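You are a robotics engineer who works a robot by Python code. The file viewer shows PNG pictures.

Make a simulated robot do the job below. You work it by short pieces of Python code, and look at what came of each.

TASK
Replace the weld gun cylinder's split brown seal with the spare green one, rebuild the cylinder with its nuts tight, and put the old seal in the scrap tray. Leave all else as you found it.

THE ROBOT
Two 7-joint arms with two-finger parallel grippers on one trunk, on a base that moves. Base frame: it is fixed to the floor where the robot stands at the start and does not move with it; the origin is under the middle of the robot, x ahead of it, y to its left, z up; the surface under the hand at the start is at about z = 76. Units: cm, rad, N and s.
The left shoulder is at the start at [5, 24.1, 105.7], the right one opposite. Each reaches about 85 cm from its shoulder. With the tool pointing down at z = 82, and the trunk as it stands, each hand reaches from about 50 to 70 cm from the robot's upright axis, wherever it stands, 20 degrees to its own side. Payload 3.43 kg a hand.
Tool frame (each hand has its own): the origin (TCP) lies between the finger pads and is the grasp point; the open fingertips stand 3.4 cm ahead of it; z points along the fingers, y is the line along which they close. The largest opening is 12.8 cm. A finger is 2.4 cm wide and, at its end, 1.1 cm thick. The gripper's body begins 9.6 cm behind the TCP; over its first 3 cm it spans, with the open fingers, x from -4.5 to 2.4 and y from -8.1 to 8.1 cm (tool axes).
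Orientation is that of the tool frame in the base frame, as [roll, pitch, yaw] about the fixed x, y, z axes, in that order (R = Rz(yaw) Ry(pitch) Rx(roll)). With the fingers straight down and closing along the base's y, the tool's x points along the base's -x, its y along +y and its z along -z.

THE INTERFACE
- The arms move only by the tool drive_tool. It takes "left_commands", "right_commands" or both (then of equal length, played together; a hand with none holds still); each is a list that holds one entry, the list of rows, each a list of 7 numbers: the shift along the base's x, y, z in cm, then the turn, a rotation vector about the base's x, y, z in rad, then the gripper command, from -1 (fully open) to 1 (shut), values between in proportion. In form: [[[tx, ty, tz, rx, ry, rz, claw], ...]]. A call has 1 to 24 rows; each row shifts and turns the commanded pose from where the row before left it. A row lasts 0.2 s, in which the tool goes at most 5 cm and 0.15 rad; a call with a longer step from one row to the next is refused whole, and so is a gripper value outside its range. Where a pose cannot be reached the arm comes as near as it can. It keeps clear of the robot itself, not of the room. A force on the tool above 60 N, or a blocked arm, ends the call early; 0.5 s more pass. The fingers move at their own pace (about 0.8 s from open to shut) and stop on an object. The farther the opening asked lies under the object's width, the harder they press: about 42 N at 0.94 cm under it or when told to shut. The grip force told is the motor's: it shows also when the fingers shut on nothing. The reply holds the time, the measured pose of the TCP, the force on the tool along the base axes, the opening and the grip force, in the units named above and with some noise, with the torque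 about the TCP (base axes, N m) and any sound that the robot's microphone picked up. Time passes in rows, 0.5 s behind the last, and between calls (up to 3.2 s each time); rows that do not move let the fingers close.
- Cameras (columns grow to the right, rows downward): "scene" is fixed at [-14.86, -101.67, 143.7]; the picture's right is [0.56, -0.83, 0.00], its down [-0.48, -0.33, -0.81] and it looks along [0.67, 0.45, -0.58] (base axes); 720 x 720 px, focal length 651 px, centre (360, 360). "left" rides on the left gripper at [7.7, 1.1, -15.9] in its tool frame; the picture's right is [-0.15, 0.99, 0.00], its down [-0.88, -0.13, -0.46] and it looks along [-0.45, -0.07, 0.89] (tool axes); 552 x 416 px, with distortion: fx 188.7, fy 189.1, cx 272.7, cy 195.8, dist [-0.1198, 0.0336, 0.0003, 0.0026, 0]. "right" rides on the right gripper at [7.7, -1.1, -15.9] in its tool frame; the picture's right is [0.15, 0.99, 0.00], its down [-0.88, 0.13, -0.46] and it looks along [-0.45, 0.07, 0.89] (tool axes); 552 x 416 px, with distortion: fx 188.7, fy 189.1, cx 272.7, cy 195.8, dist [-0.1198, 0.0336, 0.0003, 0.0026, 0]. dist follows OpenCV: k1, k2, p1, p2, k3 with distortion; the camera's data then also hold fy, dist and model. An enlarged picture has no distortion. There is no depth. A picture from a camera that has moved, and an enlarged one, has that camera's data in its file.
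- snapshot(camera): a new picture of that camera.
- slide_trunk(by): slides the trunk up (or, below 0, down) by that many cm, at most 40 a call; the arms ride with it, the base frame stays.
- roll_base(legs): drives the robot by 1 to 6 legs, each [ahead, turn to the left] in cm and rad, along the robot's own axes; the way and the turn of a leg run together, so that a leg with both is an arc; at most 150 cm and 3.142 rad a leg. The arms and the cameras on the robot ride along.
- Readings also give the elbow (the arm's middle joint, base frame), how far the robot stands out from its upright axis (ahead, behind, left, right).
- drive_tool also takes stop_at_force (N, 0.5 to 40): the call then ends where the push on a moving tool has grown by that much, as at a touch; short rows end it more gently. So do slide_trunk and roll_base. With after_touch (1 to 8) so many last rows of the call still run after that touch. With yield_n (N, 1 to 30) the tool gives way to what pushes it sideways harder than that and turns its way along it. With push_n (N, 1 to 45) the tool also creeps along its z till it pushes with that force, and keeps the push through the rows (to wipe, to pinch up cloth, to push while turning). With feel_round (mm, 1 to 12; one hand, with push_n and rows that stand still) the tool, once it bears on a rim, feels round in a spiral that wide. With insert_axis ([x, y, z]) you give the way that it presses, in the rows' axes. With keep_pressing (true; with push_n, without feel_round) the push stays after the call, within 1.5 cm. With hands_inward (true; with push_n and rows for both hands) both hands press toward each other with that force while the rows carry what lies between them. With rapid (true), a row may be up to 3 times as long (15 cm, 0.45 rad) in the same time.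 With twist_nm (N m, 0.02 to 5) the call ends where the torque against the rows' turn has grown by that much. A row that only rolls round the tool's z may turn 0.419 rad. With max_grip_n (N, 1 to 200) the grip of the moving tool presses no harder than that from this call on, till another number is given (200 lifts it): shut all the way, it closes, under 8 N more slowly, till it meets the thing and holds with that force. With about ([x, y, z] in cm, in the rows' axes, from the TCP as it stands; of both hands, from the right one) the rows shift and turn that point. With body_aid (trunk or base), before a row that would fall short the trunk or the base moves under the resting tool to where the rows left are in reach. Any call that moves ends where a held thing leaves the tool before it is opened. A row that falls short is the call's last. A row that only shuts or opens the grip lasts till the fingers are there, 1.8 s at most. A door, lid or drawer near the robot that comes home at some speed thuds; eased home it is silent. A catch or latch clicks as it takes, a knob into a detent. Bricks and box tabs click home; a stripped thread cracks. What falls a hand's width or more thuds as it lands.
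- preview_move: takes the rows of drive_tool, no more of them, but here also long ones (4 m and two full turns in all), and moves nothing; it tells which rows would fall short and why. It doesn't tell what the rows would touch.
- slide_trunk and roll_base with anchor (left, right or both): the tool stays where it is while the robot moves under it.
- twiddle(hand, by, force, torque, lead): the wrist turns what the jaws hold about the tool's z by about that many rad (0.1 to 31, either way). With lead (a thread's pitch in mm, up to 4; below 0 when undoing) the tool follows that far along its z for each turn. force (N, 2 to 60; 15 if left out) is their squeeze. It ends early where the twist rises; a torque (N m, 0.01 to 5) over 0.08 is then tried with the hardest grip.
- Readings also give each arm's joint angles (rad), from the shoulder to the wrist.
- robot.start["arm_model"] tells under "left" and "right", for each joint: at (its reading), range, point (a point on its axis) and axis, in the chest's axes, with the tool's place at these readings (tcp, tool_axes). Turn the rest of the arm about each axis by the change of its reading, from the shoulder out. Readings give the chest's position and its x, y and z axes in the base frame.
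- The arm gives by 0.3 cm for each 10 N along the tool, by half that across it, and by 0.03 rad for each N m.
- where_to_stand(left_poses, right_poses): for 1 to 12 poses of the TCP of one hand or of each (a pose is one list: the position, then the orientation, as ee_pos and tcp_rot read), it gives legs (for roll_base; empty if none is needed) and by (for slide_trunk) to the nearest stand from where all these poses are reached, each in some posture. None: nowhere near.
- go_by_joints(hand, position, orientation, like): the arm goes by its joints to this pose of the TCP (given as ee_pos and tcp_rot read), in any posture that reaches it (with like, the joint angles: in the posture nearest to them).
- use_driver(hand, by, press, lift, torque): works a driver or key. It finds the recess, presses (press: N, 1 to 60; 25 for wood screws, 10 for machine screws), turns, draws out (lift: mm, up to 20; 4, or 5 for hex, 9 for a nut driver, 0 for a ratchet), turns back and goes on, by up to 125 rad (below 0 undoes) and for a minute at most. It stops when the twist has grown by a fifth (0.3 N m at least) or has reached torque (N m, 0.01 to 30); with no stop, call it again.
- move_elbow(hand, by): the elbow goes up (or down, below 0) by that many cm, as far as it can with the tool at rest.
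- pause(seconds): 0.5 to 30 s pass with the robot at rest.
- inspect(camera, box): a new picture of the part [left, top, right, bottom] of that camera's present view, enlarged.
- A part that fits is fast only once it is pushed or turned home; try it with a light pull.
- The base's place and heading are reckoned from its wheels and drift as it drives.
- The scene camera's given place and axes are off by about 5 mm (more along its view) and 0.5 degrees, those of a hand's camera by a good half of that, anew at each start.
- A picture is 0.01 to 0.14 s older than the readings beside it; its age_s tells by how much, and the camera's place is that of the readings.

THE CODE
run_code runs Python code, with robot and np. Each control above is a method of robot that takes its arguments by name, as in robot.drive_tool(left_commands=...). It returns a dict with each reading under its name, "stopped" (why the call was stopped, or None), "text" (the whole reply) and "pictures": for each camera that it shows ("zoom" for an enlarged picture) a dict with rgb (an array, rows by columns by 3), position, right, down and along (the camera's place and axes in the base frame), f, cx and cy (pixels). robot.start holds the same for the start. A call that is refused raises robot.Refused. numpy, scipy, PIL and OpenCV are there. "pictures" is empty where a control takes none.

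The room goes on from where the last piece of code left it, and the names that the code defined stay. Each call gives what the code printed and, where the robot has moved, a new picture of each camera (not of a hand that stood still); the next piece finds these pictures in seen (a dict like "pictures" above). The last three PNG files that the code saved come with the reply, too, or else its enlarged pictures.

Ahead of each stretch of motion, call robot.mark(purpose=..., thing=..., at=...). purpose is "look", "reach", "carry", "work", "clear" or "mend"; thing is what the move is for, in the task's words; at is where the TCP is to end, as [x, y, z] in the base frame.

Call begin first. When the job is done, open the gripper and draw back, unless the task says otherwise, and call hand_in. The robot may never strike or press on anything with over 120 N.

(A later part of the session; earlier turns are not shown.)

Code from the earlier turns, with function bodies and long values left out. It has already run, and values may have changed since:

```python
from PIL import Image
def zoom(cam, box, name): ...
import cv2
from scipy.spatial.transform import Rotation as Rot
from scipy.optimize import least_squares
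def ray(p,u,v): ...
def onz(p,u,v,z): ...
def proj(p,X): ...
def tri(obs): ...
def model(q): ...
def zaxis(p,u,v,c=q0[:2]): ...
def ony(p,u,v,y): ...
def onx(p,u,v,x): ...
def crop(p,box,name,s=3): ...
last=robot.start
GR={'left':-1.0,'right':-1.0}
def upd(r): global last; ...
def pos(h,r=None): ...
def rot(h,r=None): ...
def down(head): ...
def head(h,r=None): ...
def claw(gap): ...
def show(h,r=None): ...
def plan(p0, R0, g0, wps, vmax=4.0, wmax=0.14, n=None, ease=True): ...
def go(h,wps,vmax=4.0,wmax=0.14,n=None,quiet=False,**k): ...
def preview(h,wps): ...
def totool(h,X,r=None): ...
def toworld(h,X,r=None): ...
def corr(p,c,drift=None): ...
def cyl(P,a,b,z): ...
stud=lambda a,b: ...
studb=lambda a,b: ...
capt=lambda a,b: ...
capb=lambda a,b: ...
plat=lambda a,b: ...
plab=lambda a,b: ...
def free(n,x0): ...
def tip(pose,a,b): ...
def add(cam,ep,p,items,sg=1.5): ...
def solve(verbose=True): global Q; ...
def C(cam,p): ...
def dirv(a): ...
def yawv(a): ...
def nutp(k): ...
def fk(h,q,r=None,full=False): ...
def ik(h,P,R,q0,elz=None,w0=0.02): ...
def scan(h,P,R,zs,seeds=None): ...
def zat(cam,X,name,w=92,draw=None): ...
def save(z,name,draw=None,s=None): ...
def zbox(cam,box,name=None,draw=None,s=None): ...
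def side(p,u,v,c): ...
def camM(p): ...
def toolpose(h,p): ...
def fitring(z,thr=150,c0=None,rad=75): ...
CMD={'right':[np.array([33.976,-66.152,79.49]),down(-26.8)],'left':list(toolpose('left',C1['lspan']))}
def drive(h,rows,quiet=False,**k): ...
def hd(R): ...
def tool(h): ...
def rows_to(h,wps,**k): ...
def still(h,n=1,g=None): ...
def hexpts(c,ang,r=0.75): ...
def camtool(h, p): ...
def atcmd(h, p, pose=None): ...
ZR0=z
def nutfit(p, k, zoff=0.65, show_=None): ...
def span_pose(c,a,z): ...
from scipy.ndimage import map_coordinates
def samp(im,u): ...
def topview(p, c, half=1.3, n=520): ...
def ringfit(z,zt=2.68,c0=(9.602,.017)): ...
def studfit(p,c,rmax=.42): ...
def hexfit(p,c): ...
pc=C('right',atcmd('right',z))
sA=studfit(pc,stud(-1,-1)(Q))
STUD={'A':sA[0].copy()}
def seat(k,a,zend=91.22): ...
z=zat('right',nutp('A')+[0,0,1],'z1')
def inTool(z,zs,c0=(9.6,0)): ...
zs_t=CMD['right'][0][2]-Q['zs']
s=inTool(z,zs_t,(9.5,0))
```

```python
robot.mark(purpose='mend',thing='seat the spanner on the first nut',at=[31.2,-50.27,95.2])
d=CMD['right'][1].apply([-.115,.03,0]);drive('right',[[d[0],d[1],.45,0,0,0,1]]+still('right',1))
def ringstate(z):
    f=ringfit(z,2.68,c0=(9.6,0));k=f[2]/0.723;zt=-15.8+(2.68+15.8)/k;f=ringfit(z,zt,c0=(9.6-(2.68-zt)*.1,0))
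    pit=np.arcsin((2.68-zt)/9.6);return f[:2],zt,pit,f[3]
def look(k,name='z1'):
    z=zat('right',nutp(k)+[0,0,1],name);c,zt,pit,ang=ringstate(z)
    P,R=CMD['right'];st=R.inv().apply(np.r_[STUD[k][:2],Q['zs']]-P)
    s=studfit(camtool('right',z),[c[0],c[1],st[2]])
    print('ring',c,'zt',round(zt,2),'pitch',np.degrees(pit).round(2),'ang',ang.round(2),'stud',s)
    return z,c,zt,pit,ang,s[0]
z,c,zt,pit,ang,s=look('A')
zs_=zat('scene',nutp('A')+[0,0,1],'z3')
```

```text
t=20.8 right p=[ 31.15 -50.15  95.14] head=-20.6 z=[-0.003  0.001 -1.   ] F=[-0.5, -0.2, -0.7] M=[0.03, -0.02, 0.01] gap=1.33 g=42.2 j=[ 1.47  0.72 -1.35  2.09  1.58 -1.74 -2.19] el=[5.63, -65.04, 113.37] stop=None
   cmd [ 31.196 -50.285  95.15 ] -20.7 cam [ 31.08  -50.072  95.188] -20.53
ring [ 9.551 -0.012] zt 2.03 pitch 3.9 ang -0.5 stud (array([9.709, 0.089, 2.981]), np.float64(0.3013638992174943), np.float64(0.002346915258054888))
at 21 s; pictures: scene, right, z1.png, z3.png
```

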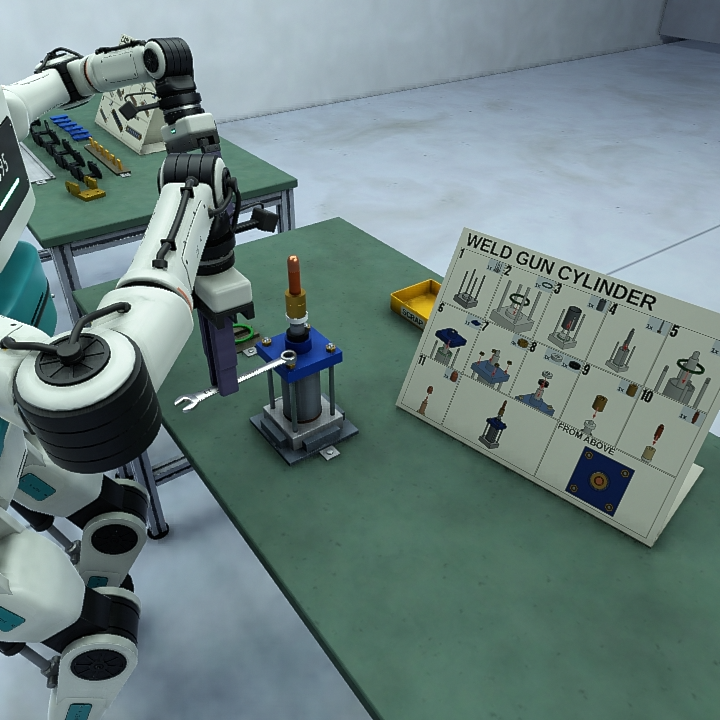

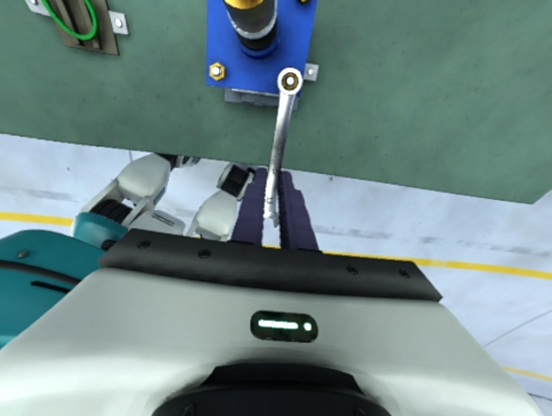

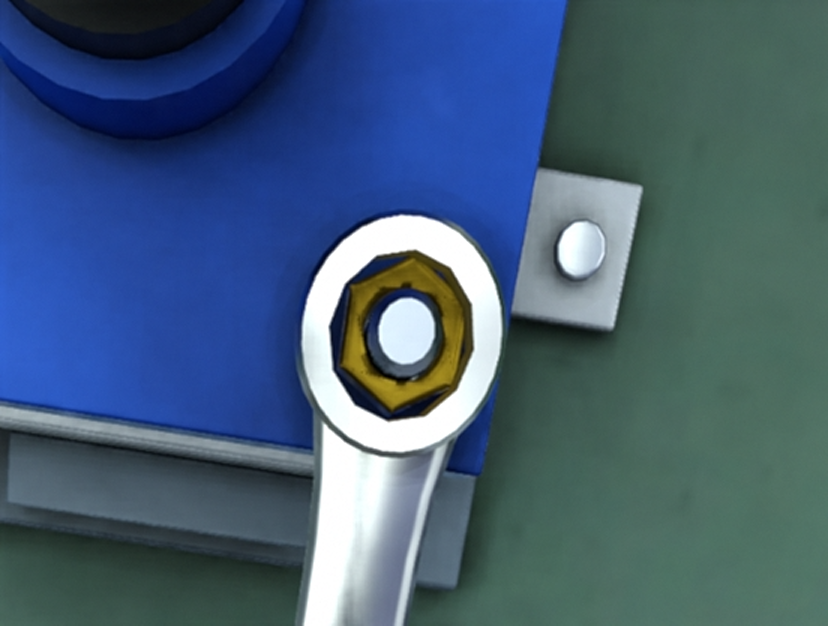

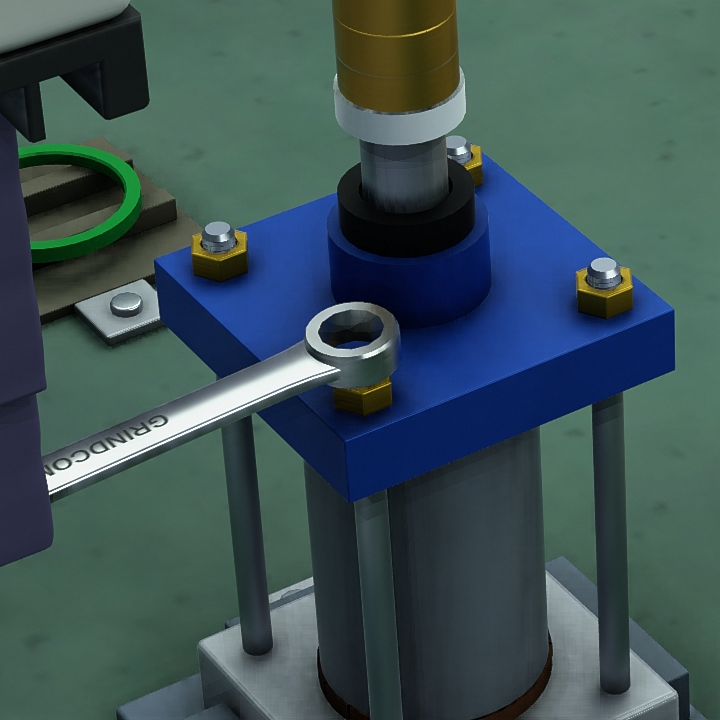

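```python
SPN=dict(c=c,zt=zt,pit=pit,ang=ang)
def span_pose(cw,a,z):
    p=SPN['pit'];R=down(a+180+SPN['ang'])*Rot.from_euler('y',-p)
    rt=np.array([SPN['c'][0]+.8*np.sin(p),SPN['c'][1],SPN['zt']+.8*np.cos(p)]);return np.r_[cw[:2],z]-R.apply(rt),R
def look(k,name='z1'):
    z=zat('right',nutp(k)+[0,0,1],name);c,zt,pit,ang=ringstate(z);SPN.update(c=c,zt=zt,pit=pit,ang=ang)
    P,R=CMD['right'];pc=C('right',atcmd('right',z));rb=P+R.apply([c[0]+.8*np.sin(pit),c[1],zt+.8*np.cos(pit)])
    s=studfit(pc,[rb[0],rb[1],Q['zs']]);hx=hexfit(pc,np.r_[s[0][:2],Q['zc']+.65])
    print('ring bottom',rb,'pitch',np.degrees(pit).round(2),'ang',ang.round(2),'stud',s[0],round(s[1],3),'off',(s[0]-rb)[:2],'hex',hx,'F',last['right_force'],last['right_moment'])
    STUD[k]=s[0].copy();return z,rb,hx
STUD['A']=CMD['right'][0]+CMD['right'][1].apply(s)
P,R=span_pose(STUD['A'],160,91.9);go('right',[(P,R,None)],n=3)
z,rb,hx=look('A')
```

```text
t=21.7 right p=[ 31.46 -50.53  95.4 ] head=-20.6 z=[-0.06   0.025 -0.998] F=[0.4, -0.1, 0.8] M=[-0.01, -0.07, 0.02] gap=1.33 g=41.9 j=[ 1.48  0.68 -1.35  2.01  1.63 -1.78 -2.22] el=[6.91, -64.79, 113.63] stop=None
   cmd [ 31.446 -50.522  95.372] -20.5 cam [ 31.555 -50.56   95.309] -20.55
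ring bottom [ 40.246 -53.796  91.868] pitch 3.71 ang -0.64 stud [ 40.14  -53.627  92.169] 0.3 off [-0.106  0.17 ] hex [ 40.155 -53.667   0.611  40.258   0.013] F [0.4, -0.1, 0.8] [-0.01, -0.07, 0.02]
at 22 s; pictures: scene, right, z1.png
```

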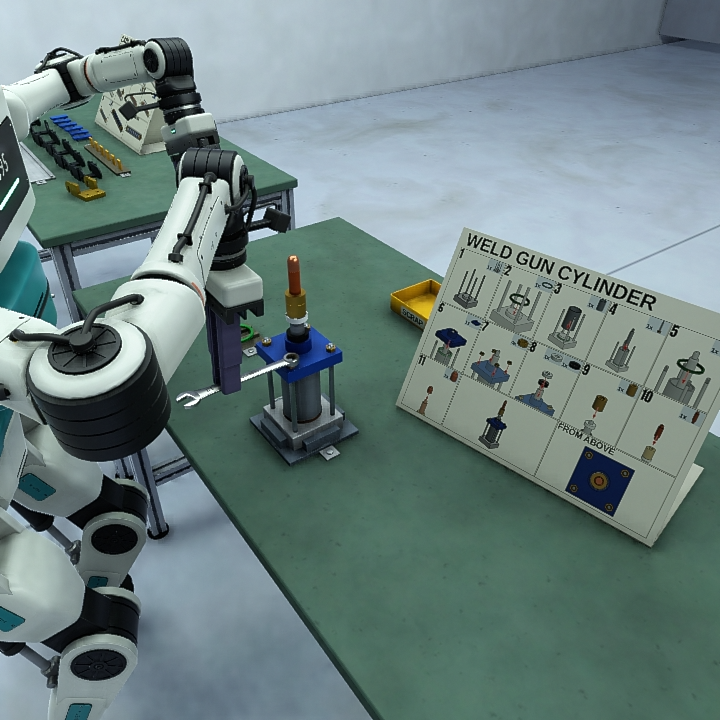

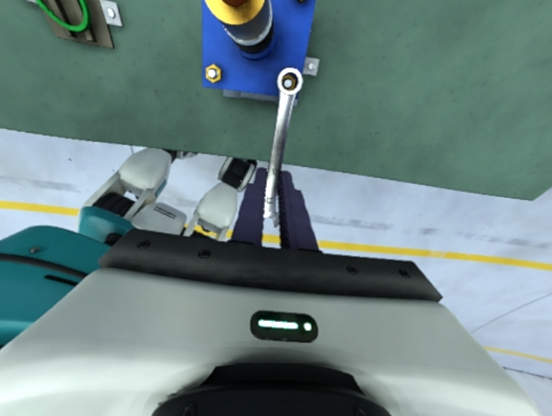

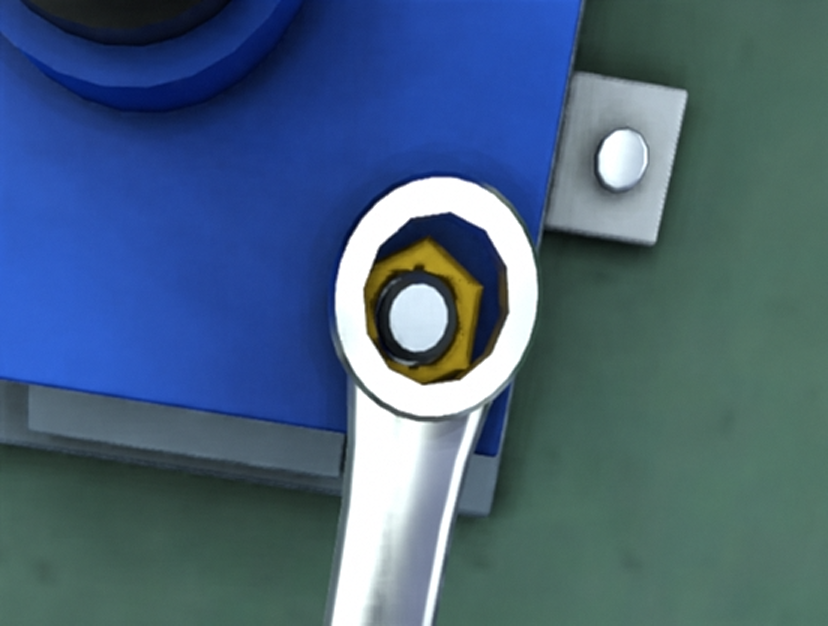

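```python
d=(STUD['A']-rb)*.75
drive('right',[[d[0]/2,d[1]/2,-.02,0,0,0,1]]*2+still('right',3))
z,rb,hx=look('A')
```

```text
t=22.8 right p=[ 31.32 -50.46  95.25] head=-20.6 z=[-0.06   0.025 -0.998] F=[0.2, -0.9, -0.8] M=[0.02, 0.03, -0.02] gap=1.33 g=42.0 j=[ 1.48  0.68 -1.35  2.02  1.63 -1.78 -2.21] el=[6.65, -64.72, 113.62] stop=None
   cmd [ 31.367 -50.395  95.332] -20.5 cam [ 31.35  -50.338  95.376] -20.39
ring bottom [ 40.166 -53.669  91.819] pitch 3.65 ang -0.62 stud [ 40.165 -53.645  92.169] 0.3 off [-0.002  0.024] hex [ 40.169 -53.656   0.629  40.12    0.006] F [0.2, -0.9, -0.8] [0.02, 0.03, -0.02]
at 23 s; pictures: scene, z1.png
```

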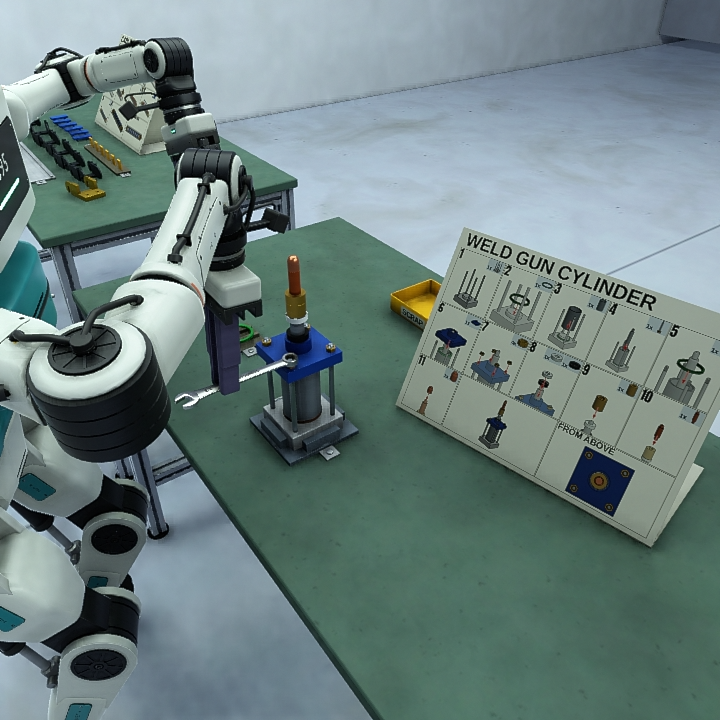

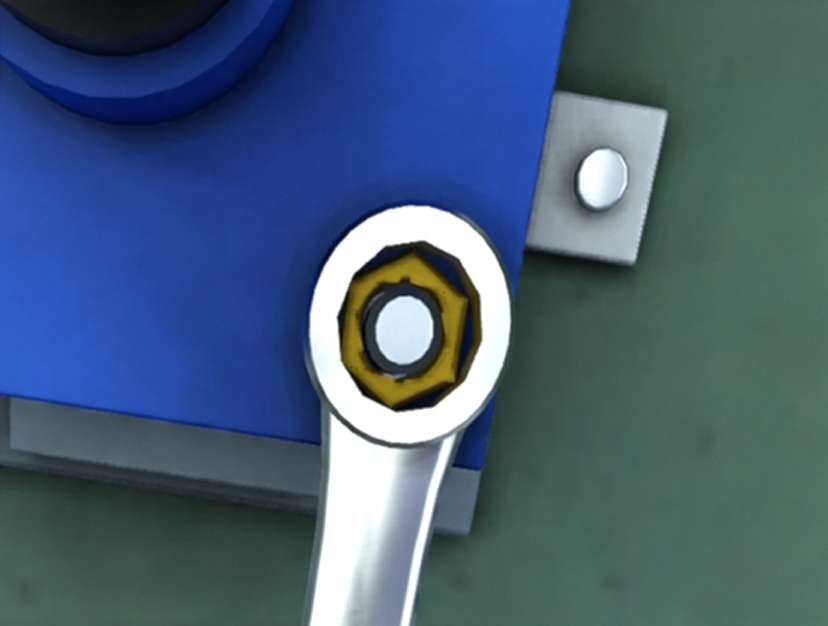

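```python
drive('right',[[0,.005,-.15,0,0,0,1]]*4+still('right',2),stop_at_force=2)
z,rb,hx=look('A');zs_=zat('scene',nutp('A')+[0,0,1],'z3')
```

```text
t=24.2 right p=[ 31.35 -50.41  94.71] head=-20.6 z=[-0.059  0.024 -0.998] F=[-0.9, -0.2, -0.6] M=[-0.02, 0.01, -0.02] gap=1.33 g=42.1 j=[ 1.47  0.68 -1.36  2.02  1.61 -1.77 -2.22] el=[6.61, -64.91, 113.28] stop=None
   cmd [ 31.367 -50.375  94.732] -20.5 cam [ 31.474 -50.28   94.723] -20.56
ring bottom [ 40.166 -53.649  91.257] pitch 3.88 ang -0.75 stud [ 40.177 -53.65   92.169] 0.3 off [ 0.011 -0.001] hex [ 40.177 -53.657   0.636  39.606   0.009] F [-0.9, -0.2, -0.6] [-0.02, 0.01, -0.02]
at 24 s; pictures: scene, right, z1.png, z3.png
```

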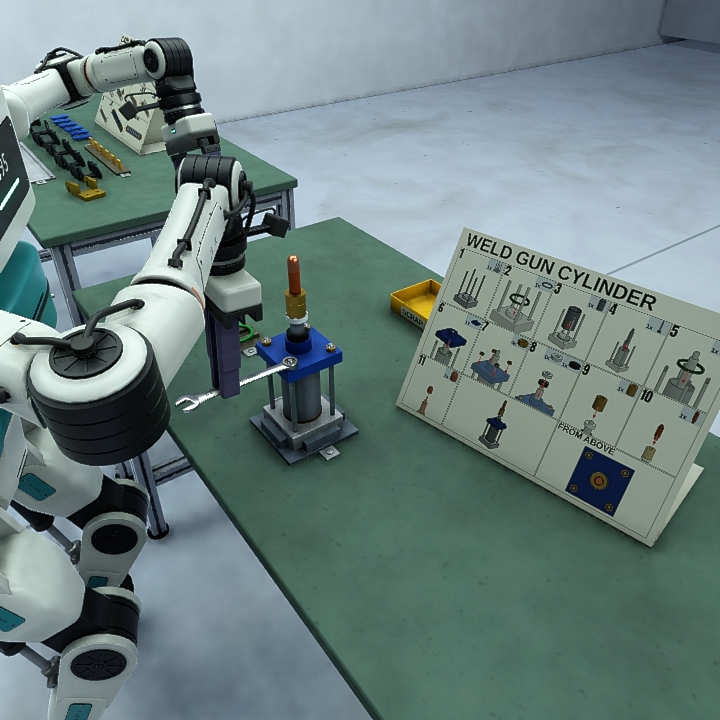

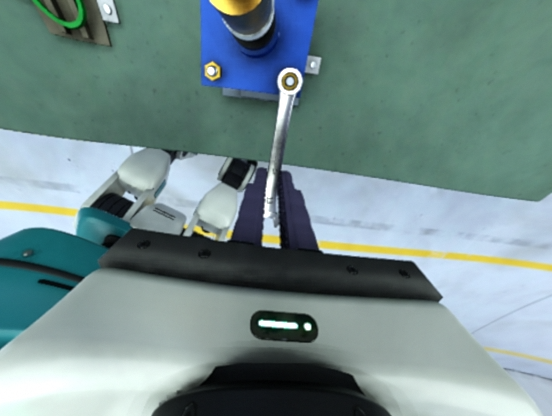

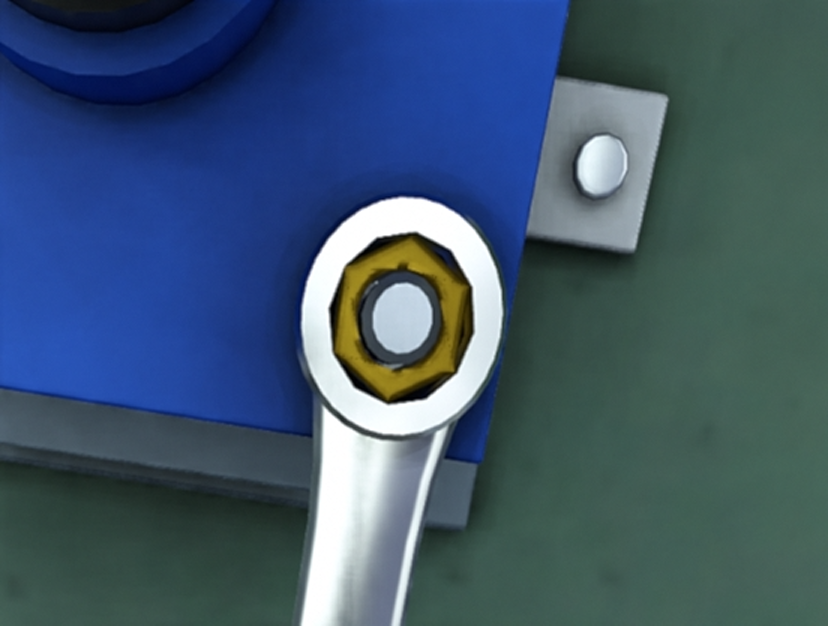

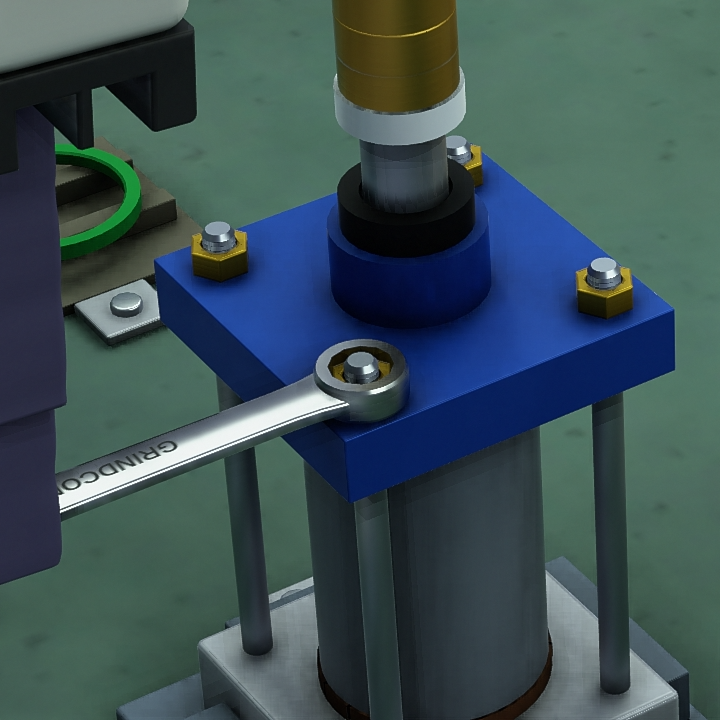

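```python
def arc_rows(h,c,deg,n,dz=0):
    P=CMD[h][0].copy();rows=[];dR=Rot.from_euler('z',np.radians(deg)/n);c=np.r_[c[:2],0]
    for i in range(n):
        P2=c+dR.apply(P-c)+[0,0,dz/n];rows.append([*(P2-P),0,0,np.radians(deg)/n,GR[h]]);P=P2
    return rows
def torque(k,h='right'):
    F=np.array(last[h+'_force']);M=np.array(last[h+'_moment']);r=(CMD[h][0]-STUD[k])/100
    return round(float(M[2]+r[0]*F[1]-r[1]*F[0]),2)
def nutang(k,name=None):
    z=zat('right',nutp(k)+[0,0,1],name);c,zt,pit,ang=ringstate(z);P,R=CMD['right'];pc=C('right',atcmd('right',z));rb=P+R.apply([c[0],c[1],zt])
    s=studfit(pc,[rb[0],rb[1],Q['zs']]);hx=hexfit(pc,np.r_[s[0][:2],Q['zc']+.65]);return round(hx[3],1),np.round(c,2),round(np.degrees(pit),1),round(ang,1)
robot.mark(purpose='work',thing='loosen the first nut',at=list(span_pose(STUD['A'],190,91.25)[0]))
tot=0
for i in range(5):
    drive('right',arc_rows('right',STUD['A'],3,2)+still('right',2),quiet=True);tot+=3
    print(tot,'T',torque('A'),last['right_force'],last['right_moment'],last['right_finger_gap'],nutang('A','z1'),last['stopped'])
    if abs(torque('A'))>3.5 or last['stopped']: break
print(last['text'])
```

```text
3 T -0.0 [-0.1, 0.4, 0.2] [-0.03, -0.08, 0.03] 1.33 (np.float64(40.2), array([ 9.55, -0.02]), np.float64(3.7), np.float64(-0.6)) None
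6 T -0.61 [-0.1, 2.5, -1.2] [-0.03, -0.05, -0.38] 1.33 (np.float64(41.2), array([9.55, 0.05]), np.float64(3.7), np.float64(-0.4)) None
9 T -1.02 [1.8, 4.4, -0.6] [0.07, -0.17, -0.58] 1.33 (np.float64(43.9), array([9.54, 0.1 ]), np.float64(4.0), np.float64(0.1)) None
12 T -1.0 [0.1, 5.4, -0.8] [0.14, -0.2, -0.5] 1.33 (np.float64(47.1), array([9.55, 0.1 ]), np.float64(3.6), np.float64(0.1)) None
15 T -0.87 [0.7, 5.1, -1.3] [0.08, -0.13, -0.39] 1.33 (np.float64(50.1), array([9.54, 0.1 ]), np.float64(3.8), np.float64(0.2)) None
time_s: 28.7
left_ee_pos: [59.0, -20.82, 100.06]
left_tcp_rot: [-2.793, 0.003, 2.802]
left_force: [0.4, 0.8, 0.3]
left_mean force: [0.06, 0.35, -0.24]
left_moment: [0.02, 0.0, -0.01]
left_finger_gap: 12.8
left_grip_force: 0.0
left_joint angles: [1.431, 1.358, -1.173, 2.21, 1.798, -1.461, 1.295]
left_elbow: [61.54, 15.9, 115.06]
right_ee_pos: [30.82, -52.58, 94.76]
right_tcp_rot: [-3.136, 0.068, -0.11]
right_force: [0.7, 5.1, -1.3]
right_mean force: [0.52, 4.99, -0.06]
right_moment: [0.08, -0.13, -0.39]
right_finger_gap: 1.33
right_grip_force: 42.3
right_joint angles: [1.461, 0.724, -1.354, 1.991, 1.599, -1.787, -2.534]
right_elbow: [5.46, -65.02, 113.69]
right joints allow a turn about the tool's z of: [5.411, -0.349]
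trunk travel left (down, up): [-33.0, 7.1]
robot x, y, heading: [14.02, -13.73, -0.765]
stands out: [47.7, 28.0, 60.6, 49.5]
chest position: [14.18, -13.67, 115.6]
chest axes: [[0.719, -0.695, 0.0003], [0.695, 0.719, -0.0004], [0.0001, 0.0005, 1.0]]
at 29 s; pictures: scene, right, z1.png
```

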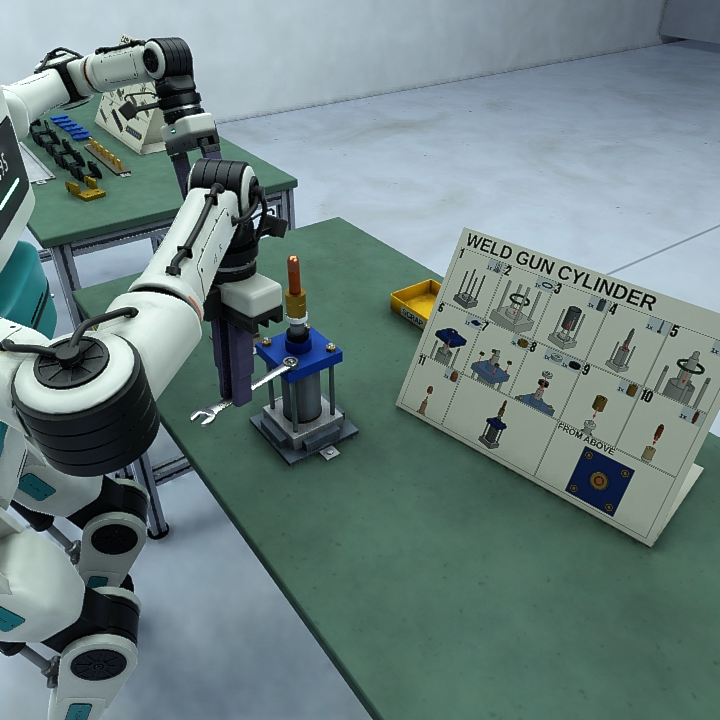

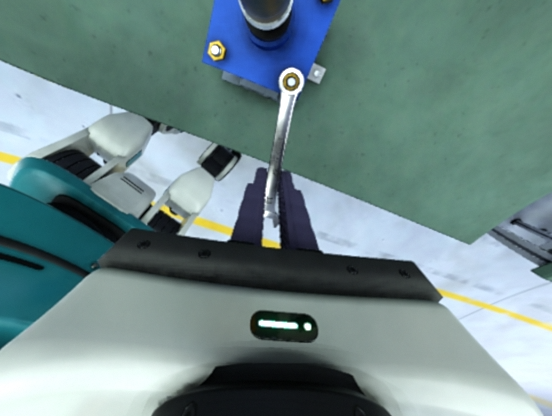

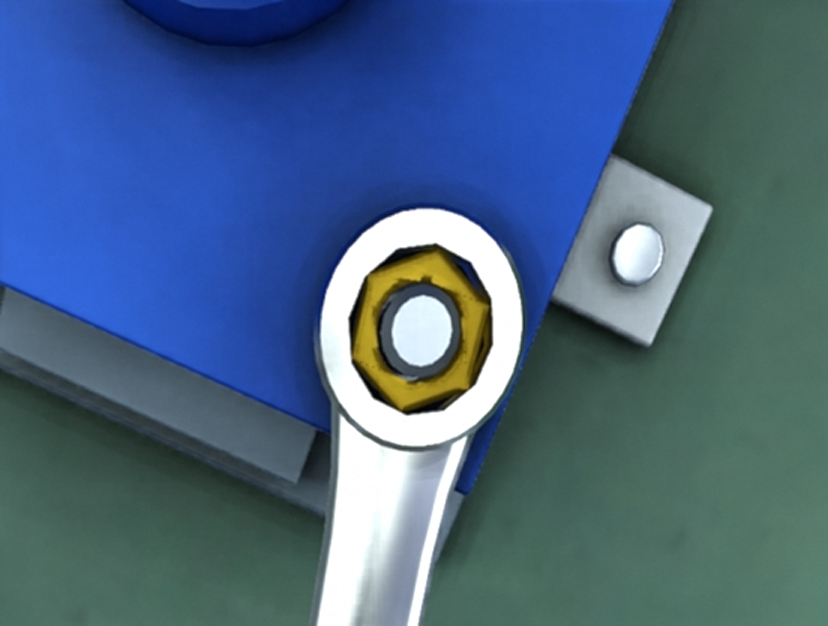

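```python
def torque(k,h='right'):
    F=np.array(last.get(h+'_mean force',last[h+'_force']));M=np.array(last[h+'_moment']);r=(CMD[h][0]-STUD[k])/100
    return round(float(M[2]+r[0]*F[1]-r[1]*F[0]),2)
for i in range(2):
    drive('right',arc_rows('right',STUD['A'],9,3)+still('right',2),quiet=True);tot+=9
    print(tot,'T',torque('A'),last['right_force'],last['right_moment'],last['right_joint angles'],nutang('A','z1'),last['stopped'])
    if abs(torque('A'))<.25 or last['stopped']: break
```

```text
24 T -0.41 [0.5, 1.2, 0.4] [0.06, -0.01, -0.28] [1.47, 0.745, -1.372, 1.969, 1.585, -1.778, -2.737] (np.float64(59.1), array([9.54, 0.09]), np.float64(4.2), np.float64(0.1)) None
33 T -0.07 [-0.3, 0.9, 0.5] [0.0, 0.01, -0.03] [1.473, 0.75, -1.375, 1.936, 1.56, -1.787, -2.946] (np.float64(9.3), array([9.53, 0.01]), np.float64(4.3), np.float64(-0.2)) None
at 31 s; pictures: scene, right, z1.png
```

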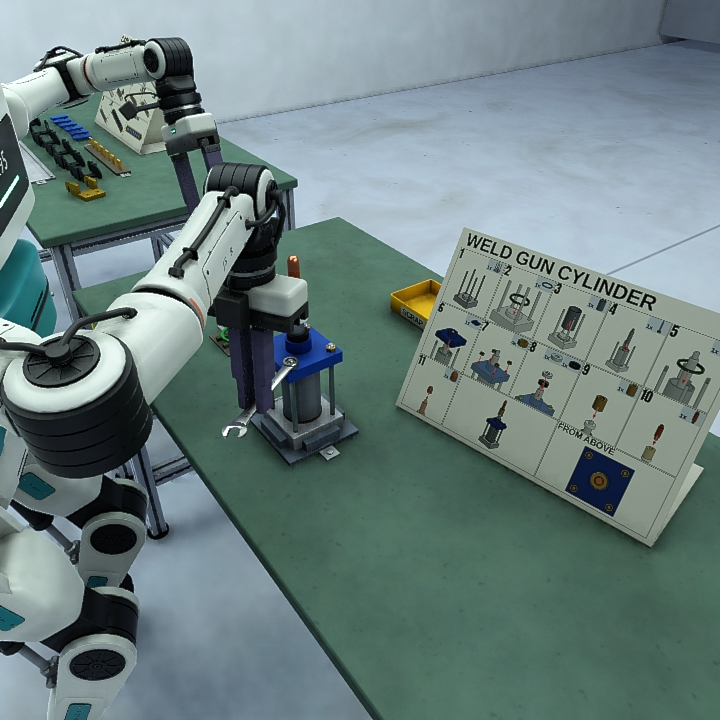

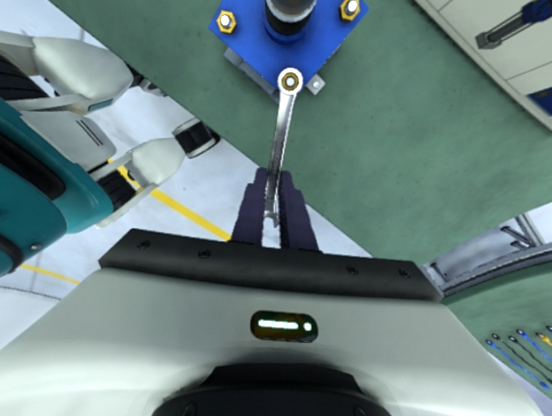

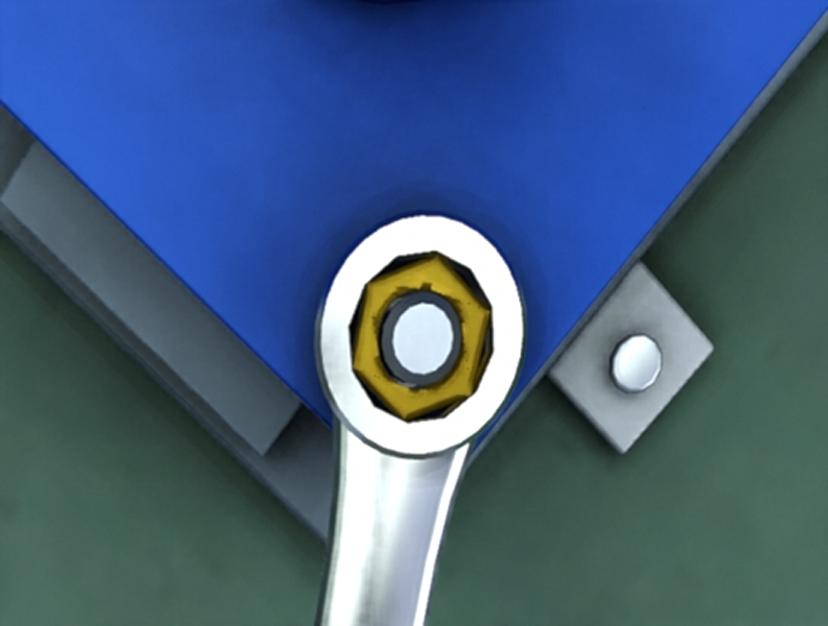

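```python
ANG={'A':69.3}
z,rb,hx=look('A',None)
def ring_path(k0,a0,k1,a1,zh=91.97):
    c0=STUD[k0];c1=STUD.get(k1,nutp(k1)+[.04,0,0]);STUD[k1]=np.r_[c1[:2],Q['zs']];cc=cyl(Q,0,0,0)
    t0=np.degrees(np.arctan2(*(c0-cc)[1::-1]));t1=np.degrees(np.arctan2(*(c1-cc)[1::-1]));dt=(t1-t0+180)%360-180
    if abs(dt)>150: dt=np.sign(a1-a0)*180
    w=[(*span_pose(c0,a0,92.9),None)]
    for f in(.25,.5,.75): w.append((*span_pose(cc+4.6*dirv(t0+dt*f),a0+(a1-a0)*f,93.3),None))
    w.append((*span_pose(c1,a1,92.9),None))
    r1=plan(*CMD['right'],1,w[:1],vmax=.9,ease=False)
    r2=plan(w[0][0],w[0][1],1,w[1:],vmax=2.6)
    r3=plan(w[-1][0],w[-1][1],1,[(*span_pose(c1,a1,zh),None)],vmax=.5,ease=False)
    return r1+r2+r3+still('right',3)
def handle(): return (hd(CMD['right'][1])-180-SPN['ang'])%360
robot.mark(purpose='carry',thing='spanner to the second nut',at=list(span_pose(nutp('B'),130,92)[0]))
print(handle());drive('right',ring_path('A',handle(),'B',130))
z,rb,hx=look('B')
```

```text
ring bottom [ 40.167 -53.681  91.328] pitch 4.29 ang -0.11 stud [ 40.164 -53.694  92.169] 0.301 off [-0.004 -0.013] hex [ 40.164 -53.698   0.637   9.277   0.009] F [-0.3, 0.9, 0.5] [0.0, 0.01, -0.03]
192.61168595797403
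t=34.3 right p=[ 36.36 -40.04  95.48] head=-50.2 z=[-0.049  0.06  -0.997] F=[0.3, -0.5, -1.4] M=[0.01, 0.0, -0.01] gap=1.33 g=42.0 j=[ 1.57  0.38 -1.47  1.96  1.68 -1.66 -1.44] el=[15.57, -62.12, 116.13] stop=None
   cmd [ 36.43  -40.243  95.439] -50.11 cam [ 36.425 -40.126  95.573] -50.18
ring bottom [ 42.44  -47.425  92.003] pitch 4.5 ang -0.56 stud [ 42.459 -47.634  92.169] 0.302 off [ 0.019 -0.208] hex [ 42.45  -47.598   0.61   42.015   0.017] F [0.3, -0.5, -1.4] [0.01, 0.0, -0.01]
at 34 s; pictures: scene, right, z1.png
```

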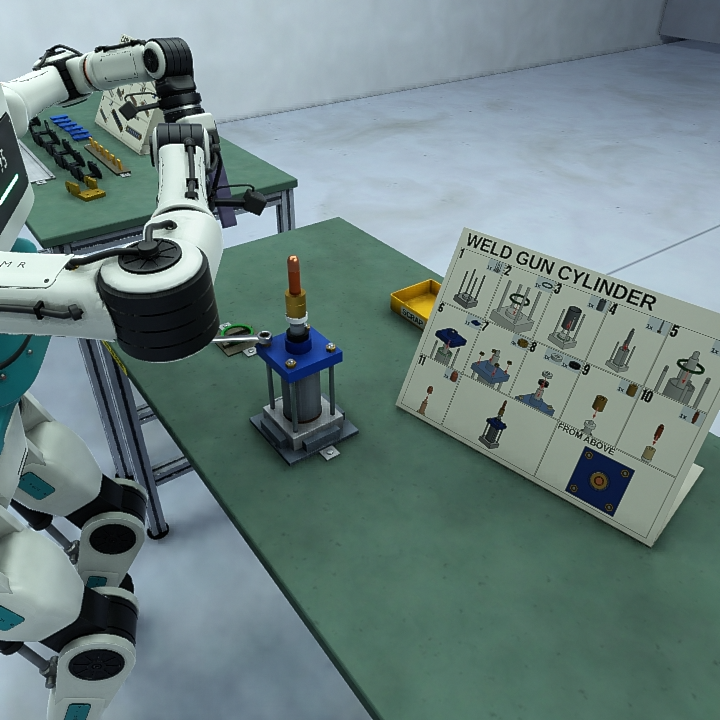

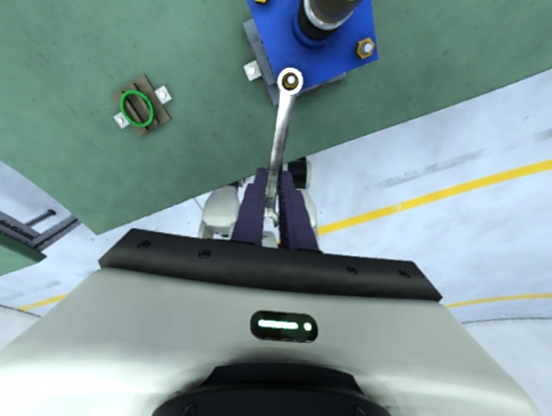

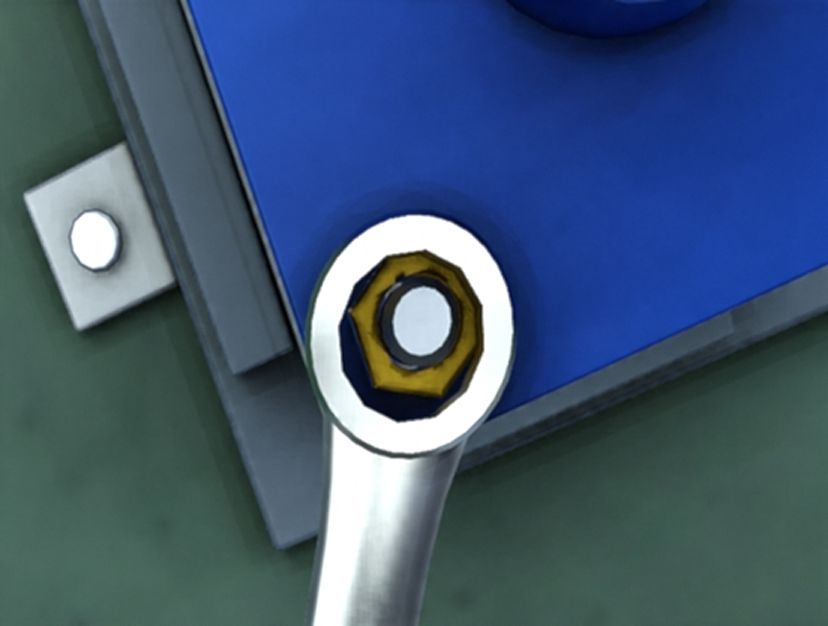

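```python
def seat(k,a,rb,name='z1'):
    for it in range(3):
        off=(STUD[k]-rb)[:2]
        if np.hypot(*off)<.04: break
        P,R=span_pose(rb[:2]+off*.85,a,91.88);drive('right',rows_to('right',[(P,R,None)],n=2,ease=False)+still('right',2),quiet=True)
        z,rb,hx=look(k,None)
    else:
        if np.hypot(*(STUD[k]-rb)[:2])>.05: print('not centred');return False
    off=(STUD[k]-rb)[:2];p0=SPN['pit'];dz=rb[2]-91.25
    drive('right',[[off[0]*.7,off[1]*.7,-dz*.15,0,0,0,1],[0,0,-dz*.15,0,0,0,1],[0,0,-dz*.2,0,0,0,1],[0,0,-dz*.25,0,0,0,1],[0,0,-dz*.25,0,0,0,1]]+still('right',2),stop_at_force=2,quiet=True)
    z,rb,hx=look(k,name);ok=rb[2]<91.45 and not last['stopped'];print('seated',ok,last['stopped']);return ok
robot.mark(purpose='work',thing='loosen the second nut',at=list(span_pose(STUD['B'],165,91.25)[0]))
ok=seat('B',130,rb)
```

```text
ring bottom [ 42.461 -47.596  91.899] pitch 4.61 ang -0.67 stud [ 42.366 -47.591  92.169] 0.301 off [-0.094  0.005] hex [ 42.371 -47.599   0.632  40.878   0.006] F [-0.1, 0.8, 0.9] [-0.09, -0.12, 0.04]
ring bottom [ 42.386 -47.592  91.891] pitch 4.68 ang -0.96 stud [ 42.376 -47.515  92.169] 0.301 off [-0.011  0.077] hex [ 42.373 -47.53    0.628  40.605   0.007] F [0.7, -0.4, 0.9] [-0.11, -0.08, 0.03]
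ring bottom [ 42.374 -47.526  91.889] pitch 4.73 ang -0.52 stud [ 42.386 -47.49   92.169] 0.301 off [0.012 0.036] hex [ 42.38  -47.506   0.631  41.574   0.005] F [1.3, -1.4, 1.4] [-0.13, -0.1, -0.04]
ring bottom [ 42.392 -47.509  91.905] pitch 8.62 ang -0.55 stud [ 42.399 -47.485  92.169] 0.3 off [0.008 0.024] hex [ 42.392 -47.495   0.63   41.207   0.008] F [0.4, 0.4, 1.7] [-0.12, -0.13, 0.06]
seated False None
at 39 s; pictures: scene, right, z1.png
```

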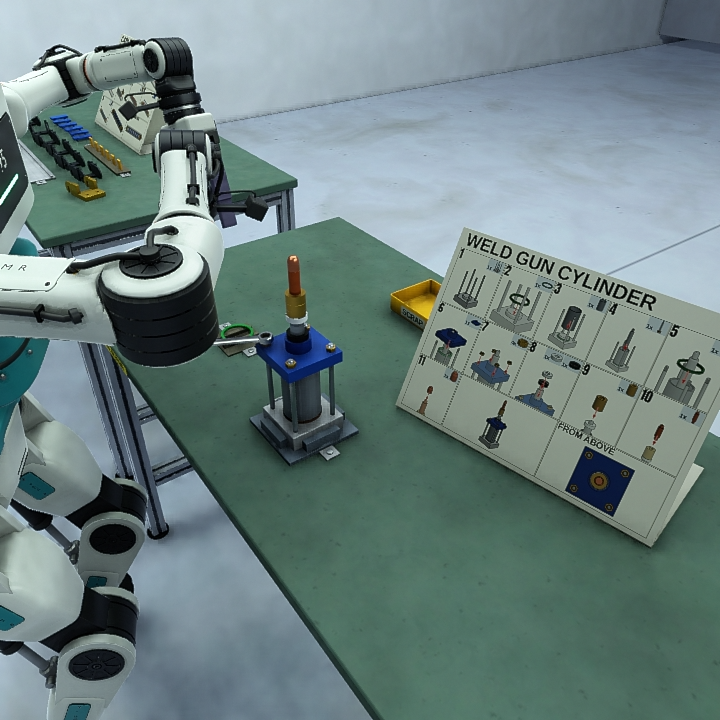

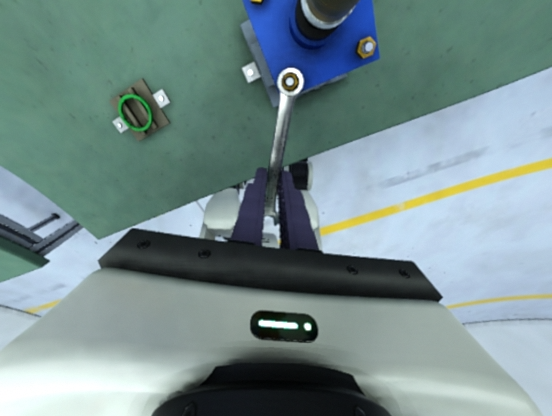

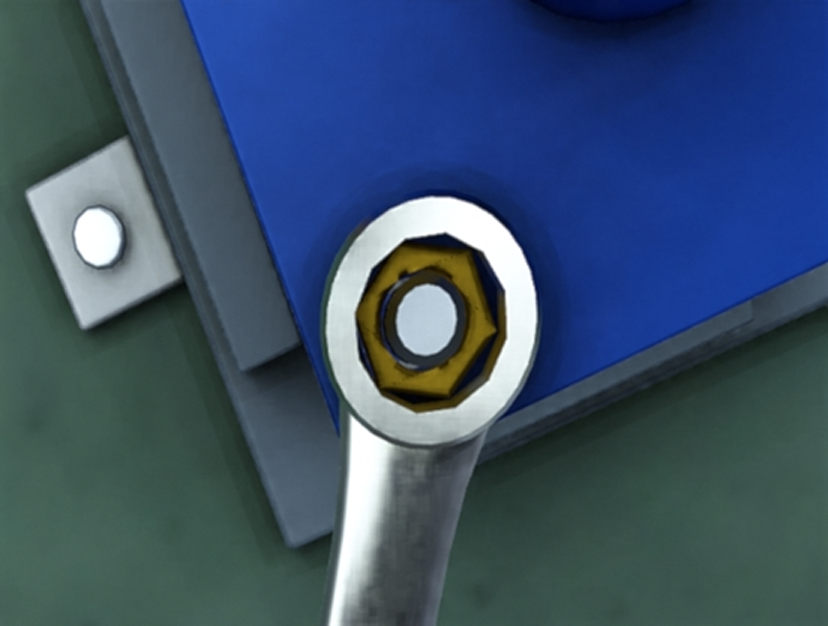

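```python
robot.mark(purpose='mend',thing='seat the spanner on the second nut',at=list(span_pose(STUD['B'],100.5,91.3)[0]))
cB_=np.array([42.41,-47.5])
w=[(*span_pose(cB_,a,92.05),None) for a in(125,118,111,105,100.5)]
drive('right',rows_to('right',w,vmax=1.5,wmax=.09)+still('right',3))
z,rb,hx=look('B')
```

```text
t=40.7 right p=[ 40.8  -38.41  95.5 ] head=-80.0 z=[-0.031  0.148 -0.988] F=[-0.1, 0.1, -0.9] M=[0.04, 0.01, 0.0] gap=1.33 g=42.2 j=[ 1.56  0.29 -1.47  1.79  1.72 -1.59 -1.  ] el=[17.68, -60.22, 115.78] stop=None
   cmd [ 40.814 -38.501  95.491] -80.05 cam [ 40.84  -38.425  95.475] -79.96
ring bottom [ 42.412 -47.503  92.063] pitch 8.7 ang -0.54 stud [ 42.324 -47.612  92.169] 0.301 off [-0.088 -0.109] hex [ 42.338 -47.588   0.622  40.724   0.011] F [-0.1, 0.1, -0.9] [0.04, 0.01, 0.0]
at 41 s; pictures: scene, right, z1.png
```

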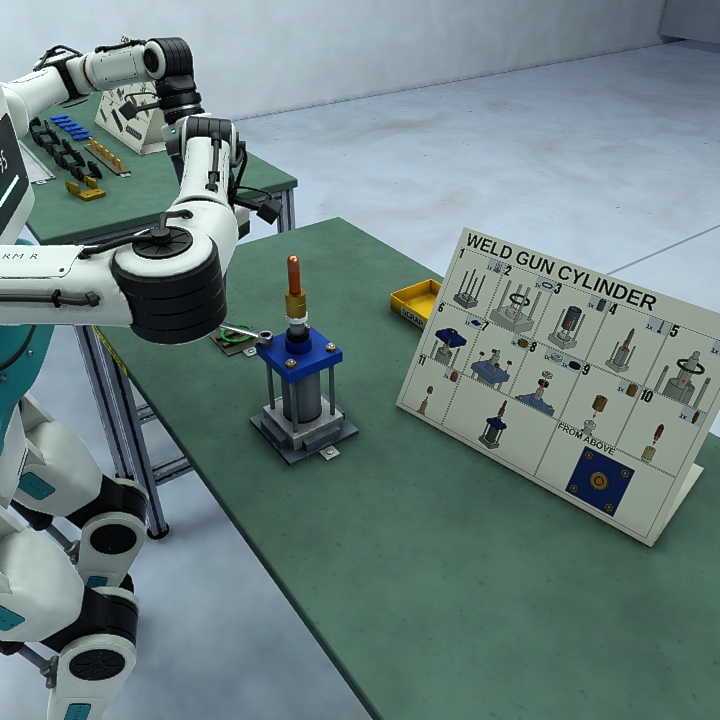

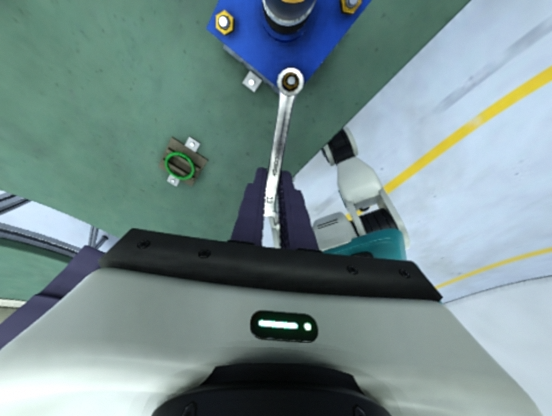

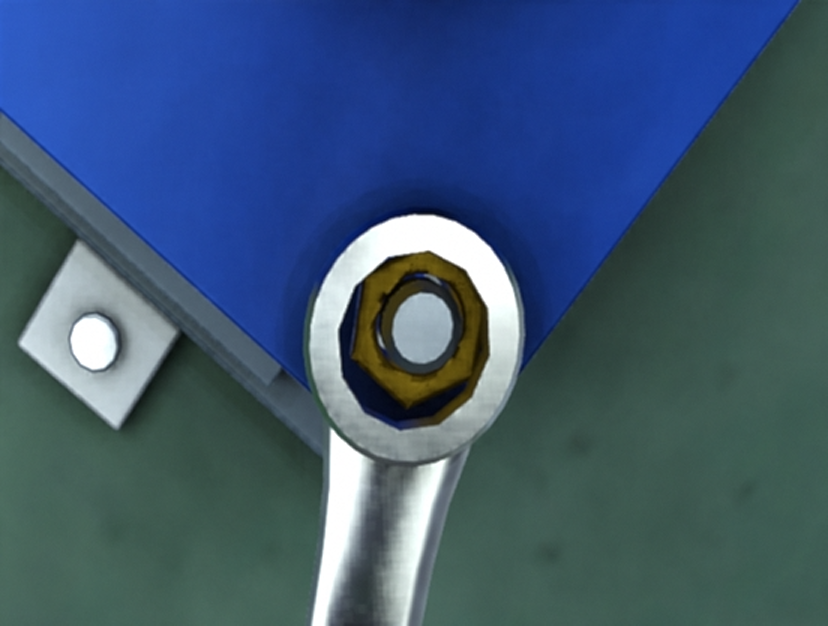

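```python
def fz(h='right'): return last.get(h+'_mean force',last[h+'_force'])[2]
def seat(k,a,rb,name='z1'):
    for it in range(4):
        off=(STUD[k]-rb)[:2]
        P,R=span_pose(rb[:2]+off*.85,a,91.88);P2,_=span_pose(rb[:2]+off*.85,a,91.76)
        rows=rows_to('right',[(P,R,None)],n=2,ease=False)+[[0,0,P2[2]-P[2],0,0,0,1]] if it==0 else rows_to('right',[(P2,R,None)],n=2,ease=False)
        drive('right',rows+still('right',3),quiet=True)
        z,rb,hx=look(k,name);print('   fz',fz())
        if fz()<.3 and np.hypot(*(STUD[k]-rb)[:2])<.07: break
    else: print('not in');return False
    dz=rb[2]-91.3
    drive('right',[[0,0,-dz/3,0,0,0,1]]*3+still('right',2),stop_at_force=2,quiet=True)
    z,rb,hx=look(k,name);ok=rb[2]<91.5 and not last['stopped'];print('seated',ok,last['stopped'],fz());return ok
ok=seat('B',100.5,rb)
```

```text
ring bottom [ 42.336 -47.595  91.741] pitch 8.58 ang -0.7 stud [ 42.291 -47.583  92.169] 0.301 off [-0.045  0.012] hex [ 42.29  -47.589   0.645  41.11    0.013] F [-0.1, 0.4, -0.7] [0.02, 0.03, 0.01]
   fz -0.54
ring bottom [ 42.41  -47.578  91.271] pitch 8.58 ang -0.55 stud [ 42.38  -47.566  92.169] 0.299 off [-0.03   0.011] hex [ 42.394 -47.579   0.631  40.304   0.007] F [-0.9, 0.3, -0.2] [-0.06, 0.0, 0.0]
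seated False stopped in row 5 (right hand): the force on the tool changed by as much as was asked; the commanded pose now lies on the row's line, as far along as the tool got -0.05
at 43 s; pictures: scene, right, z1.png
```

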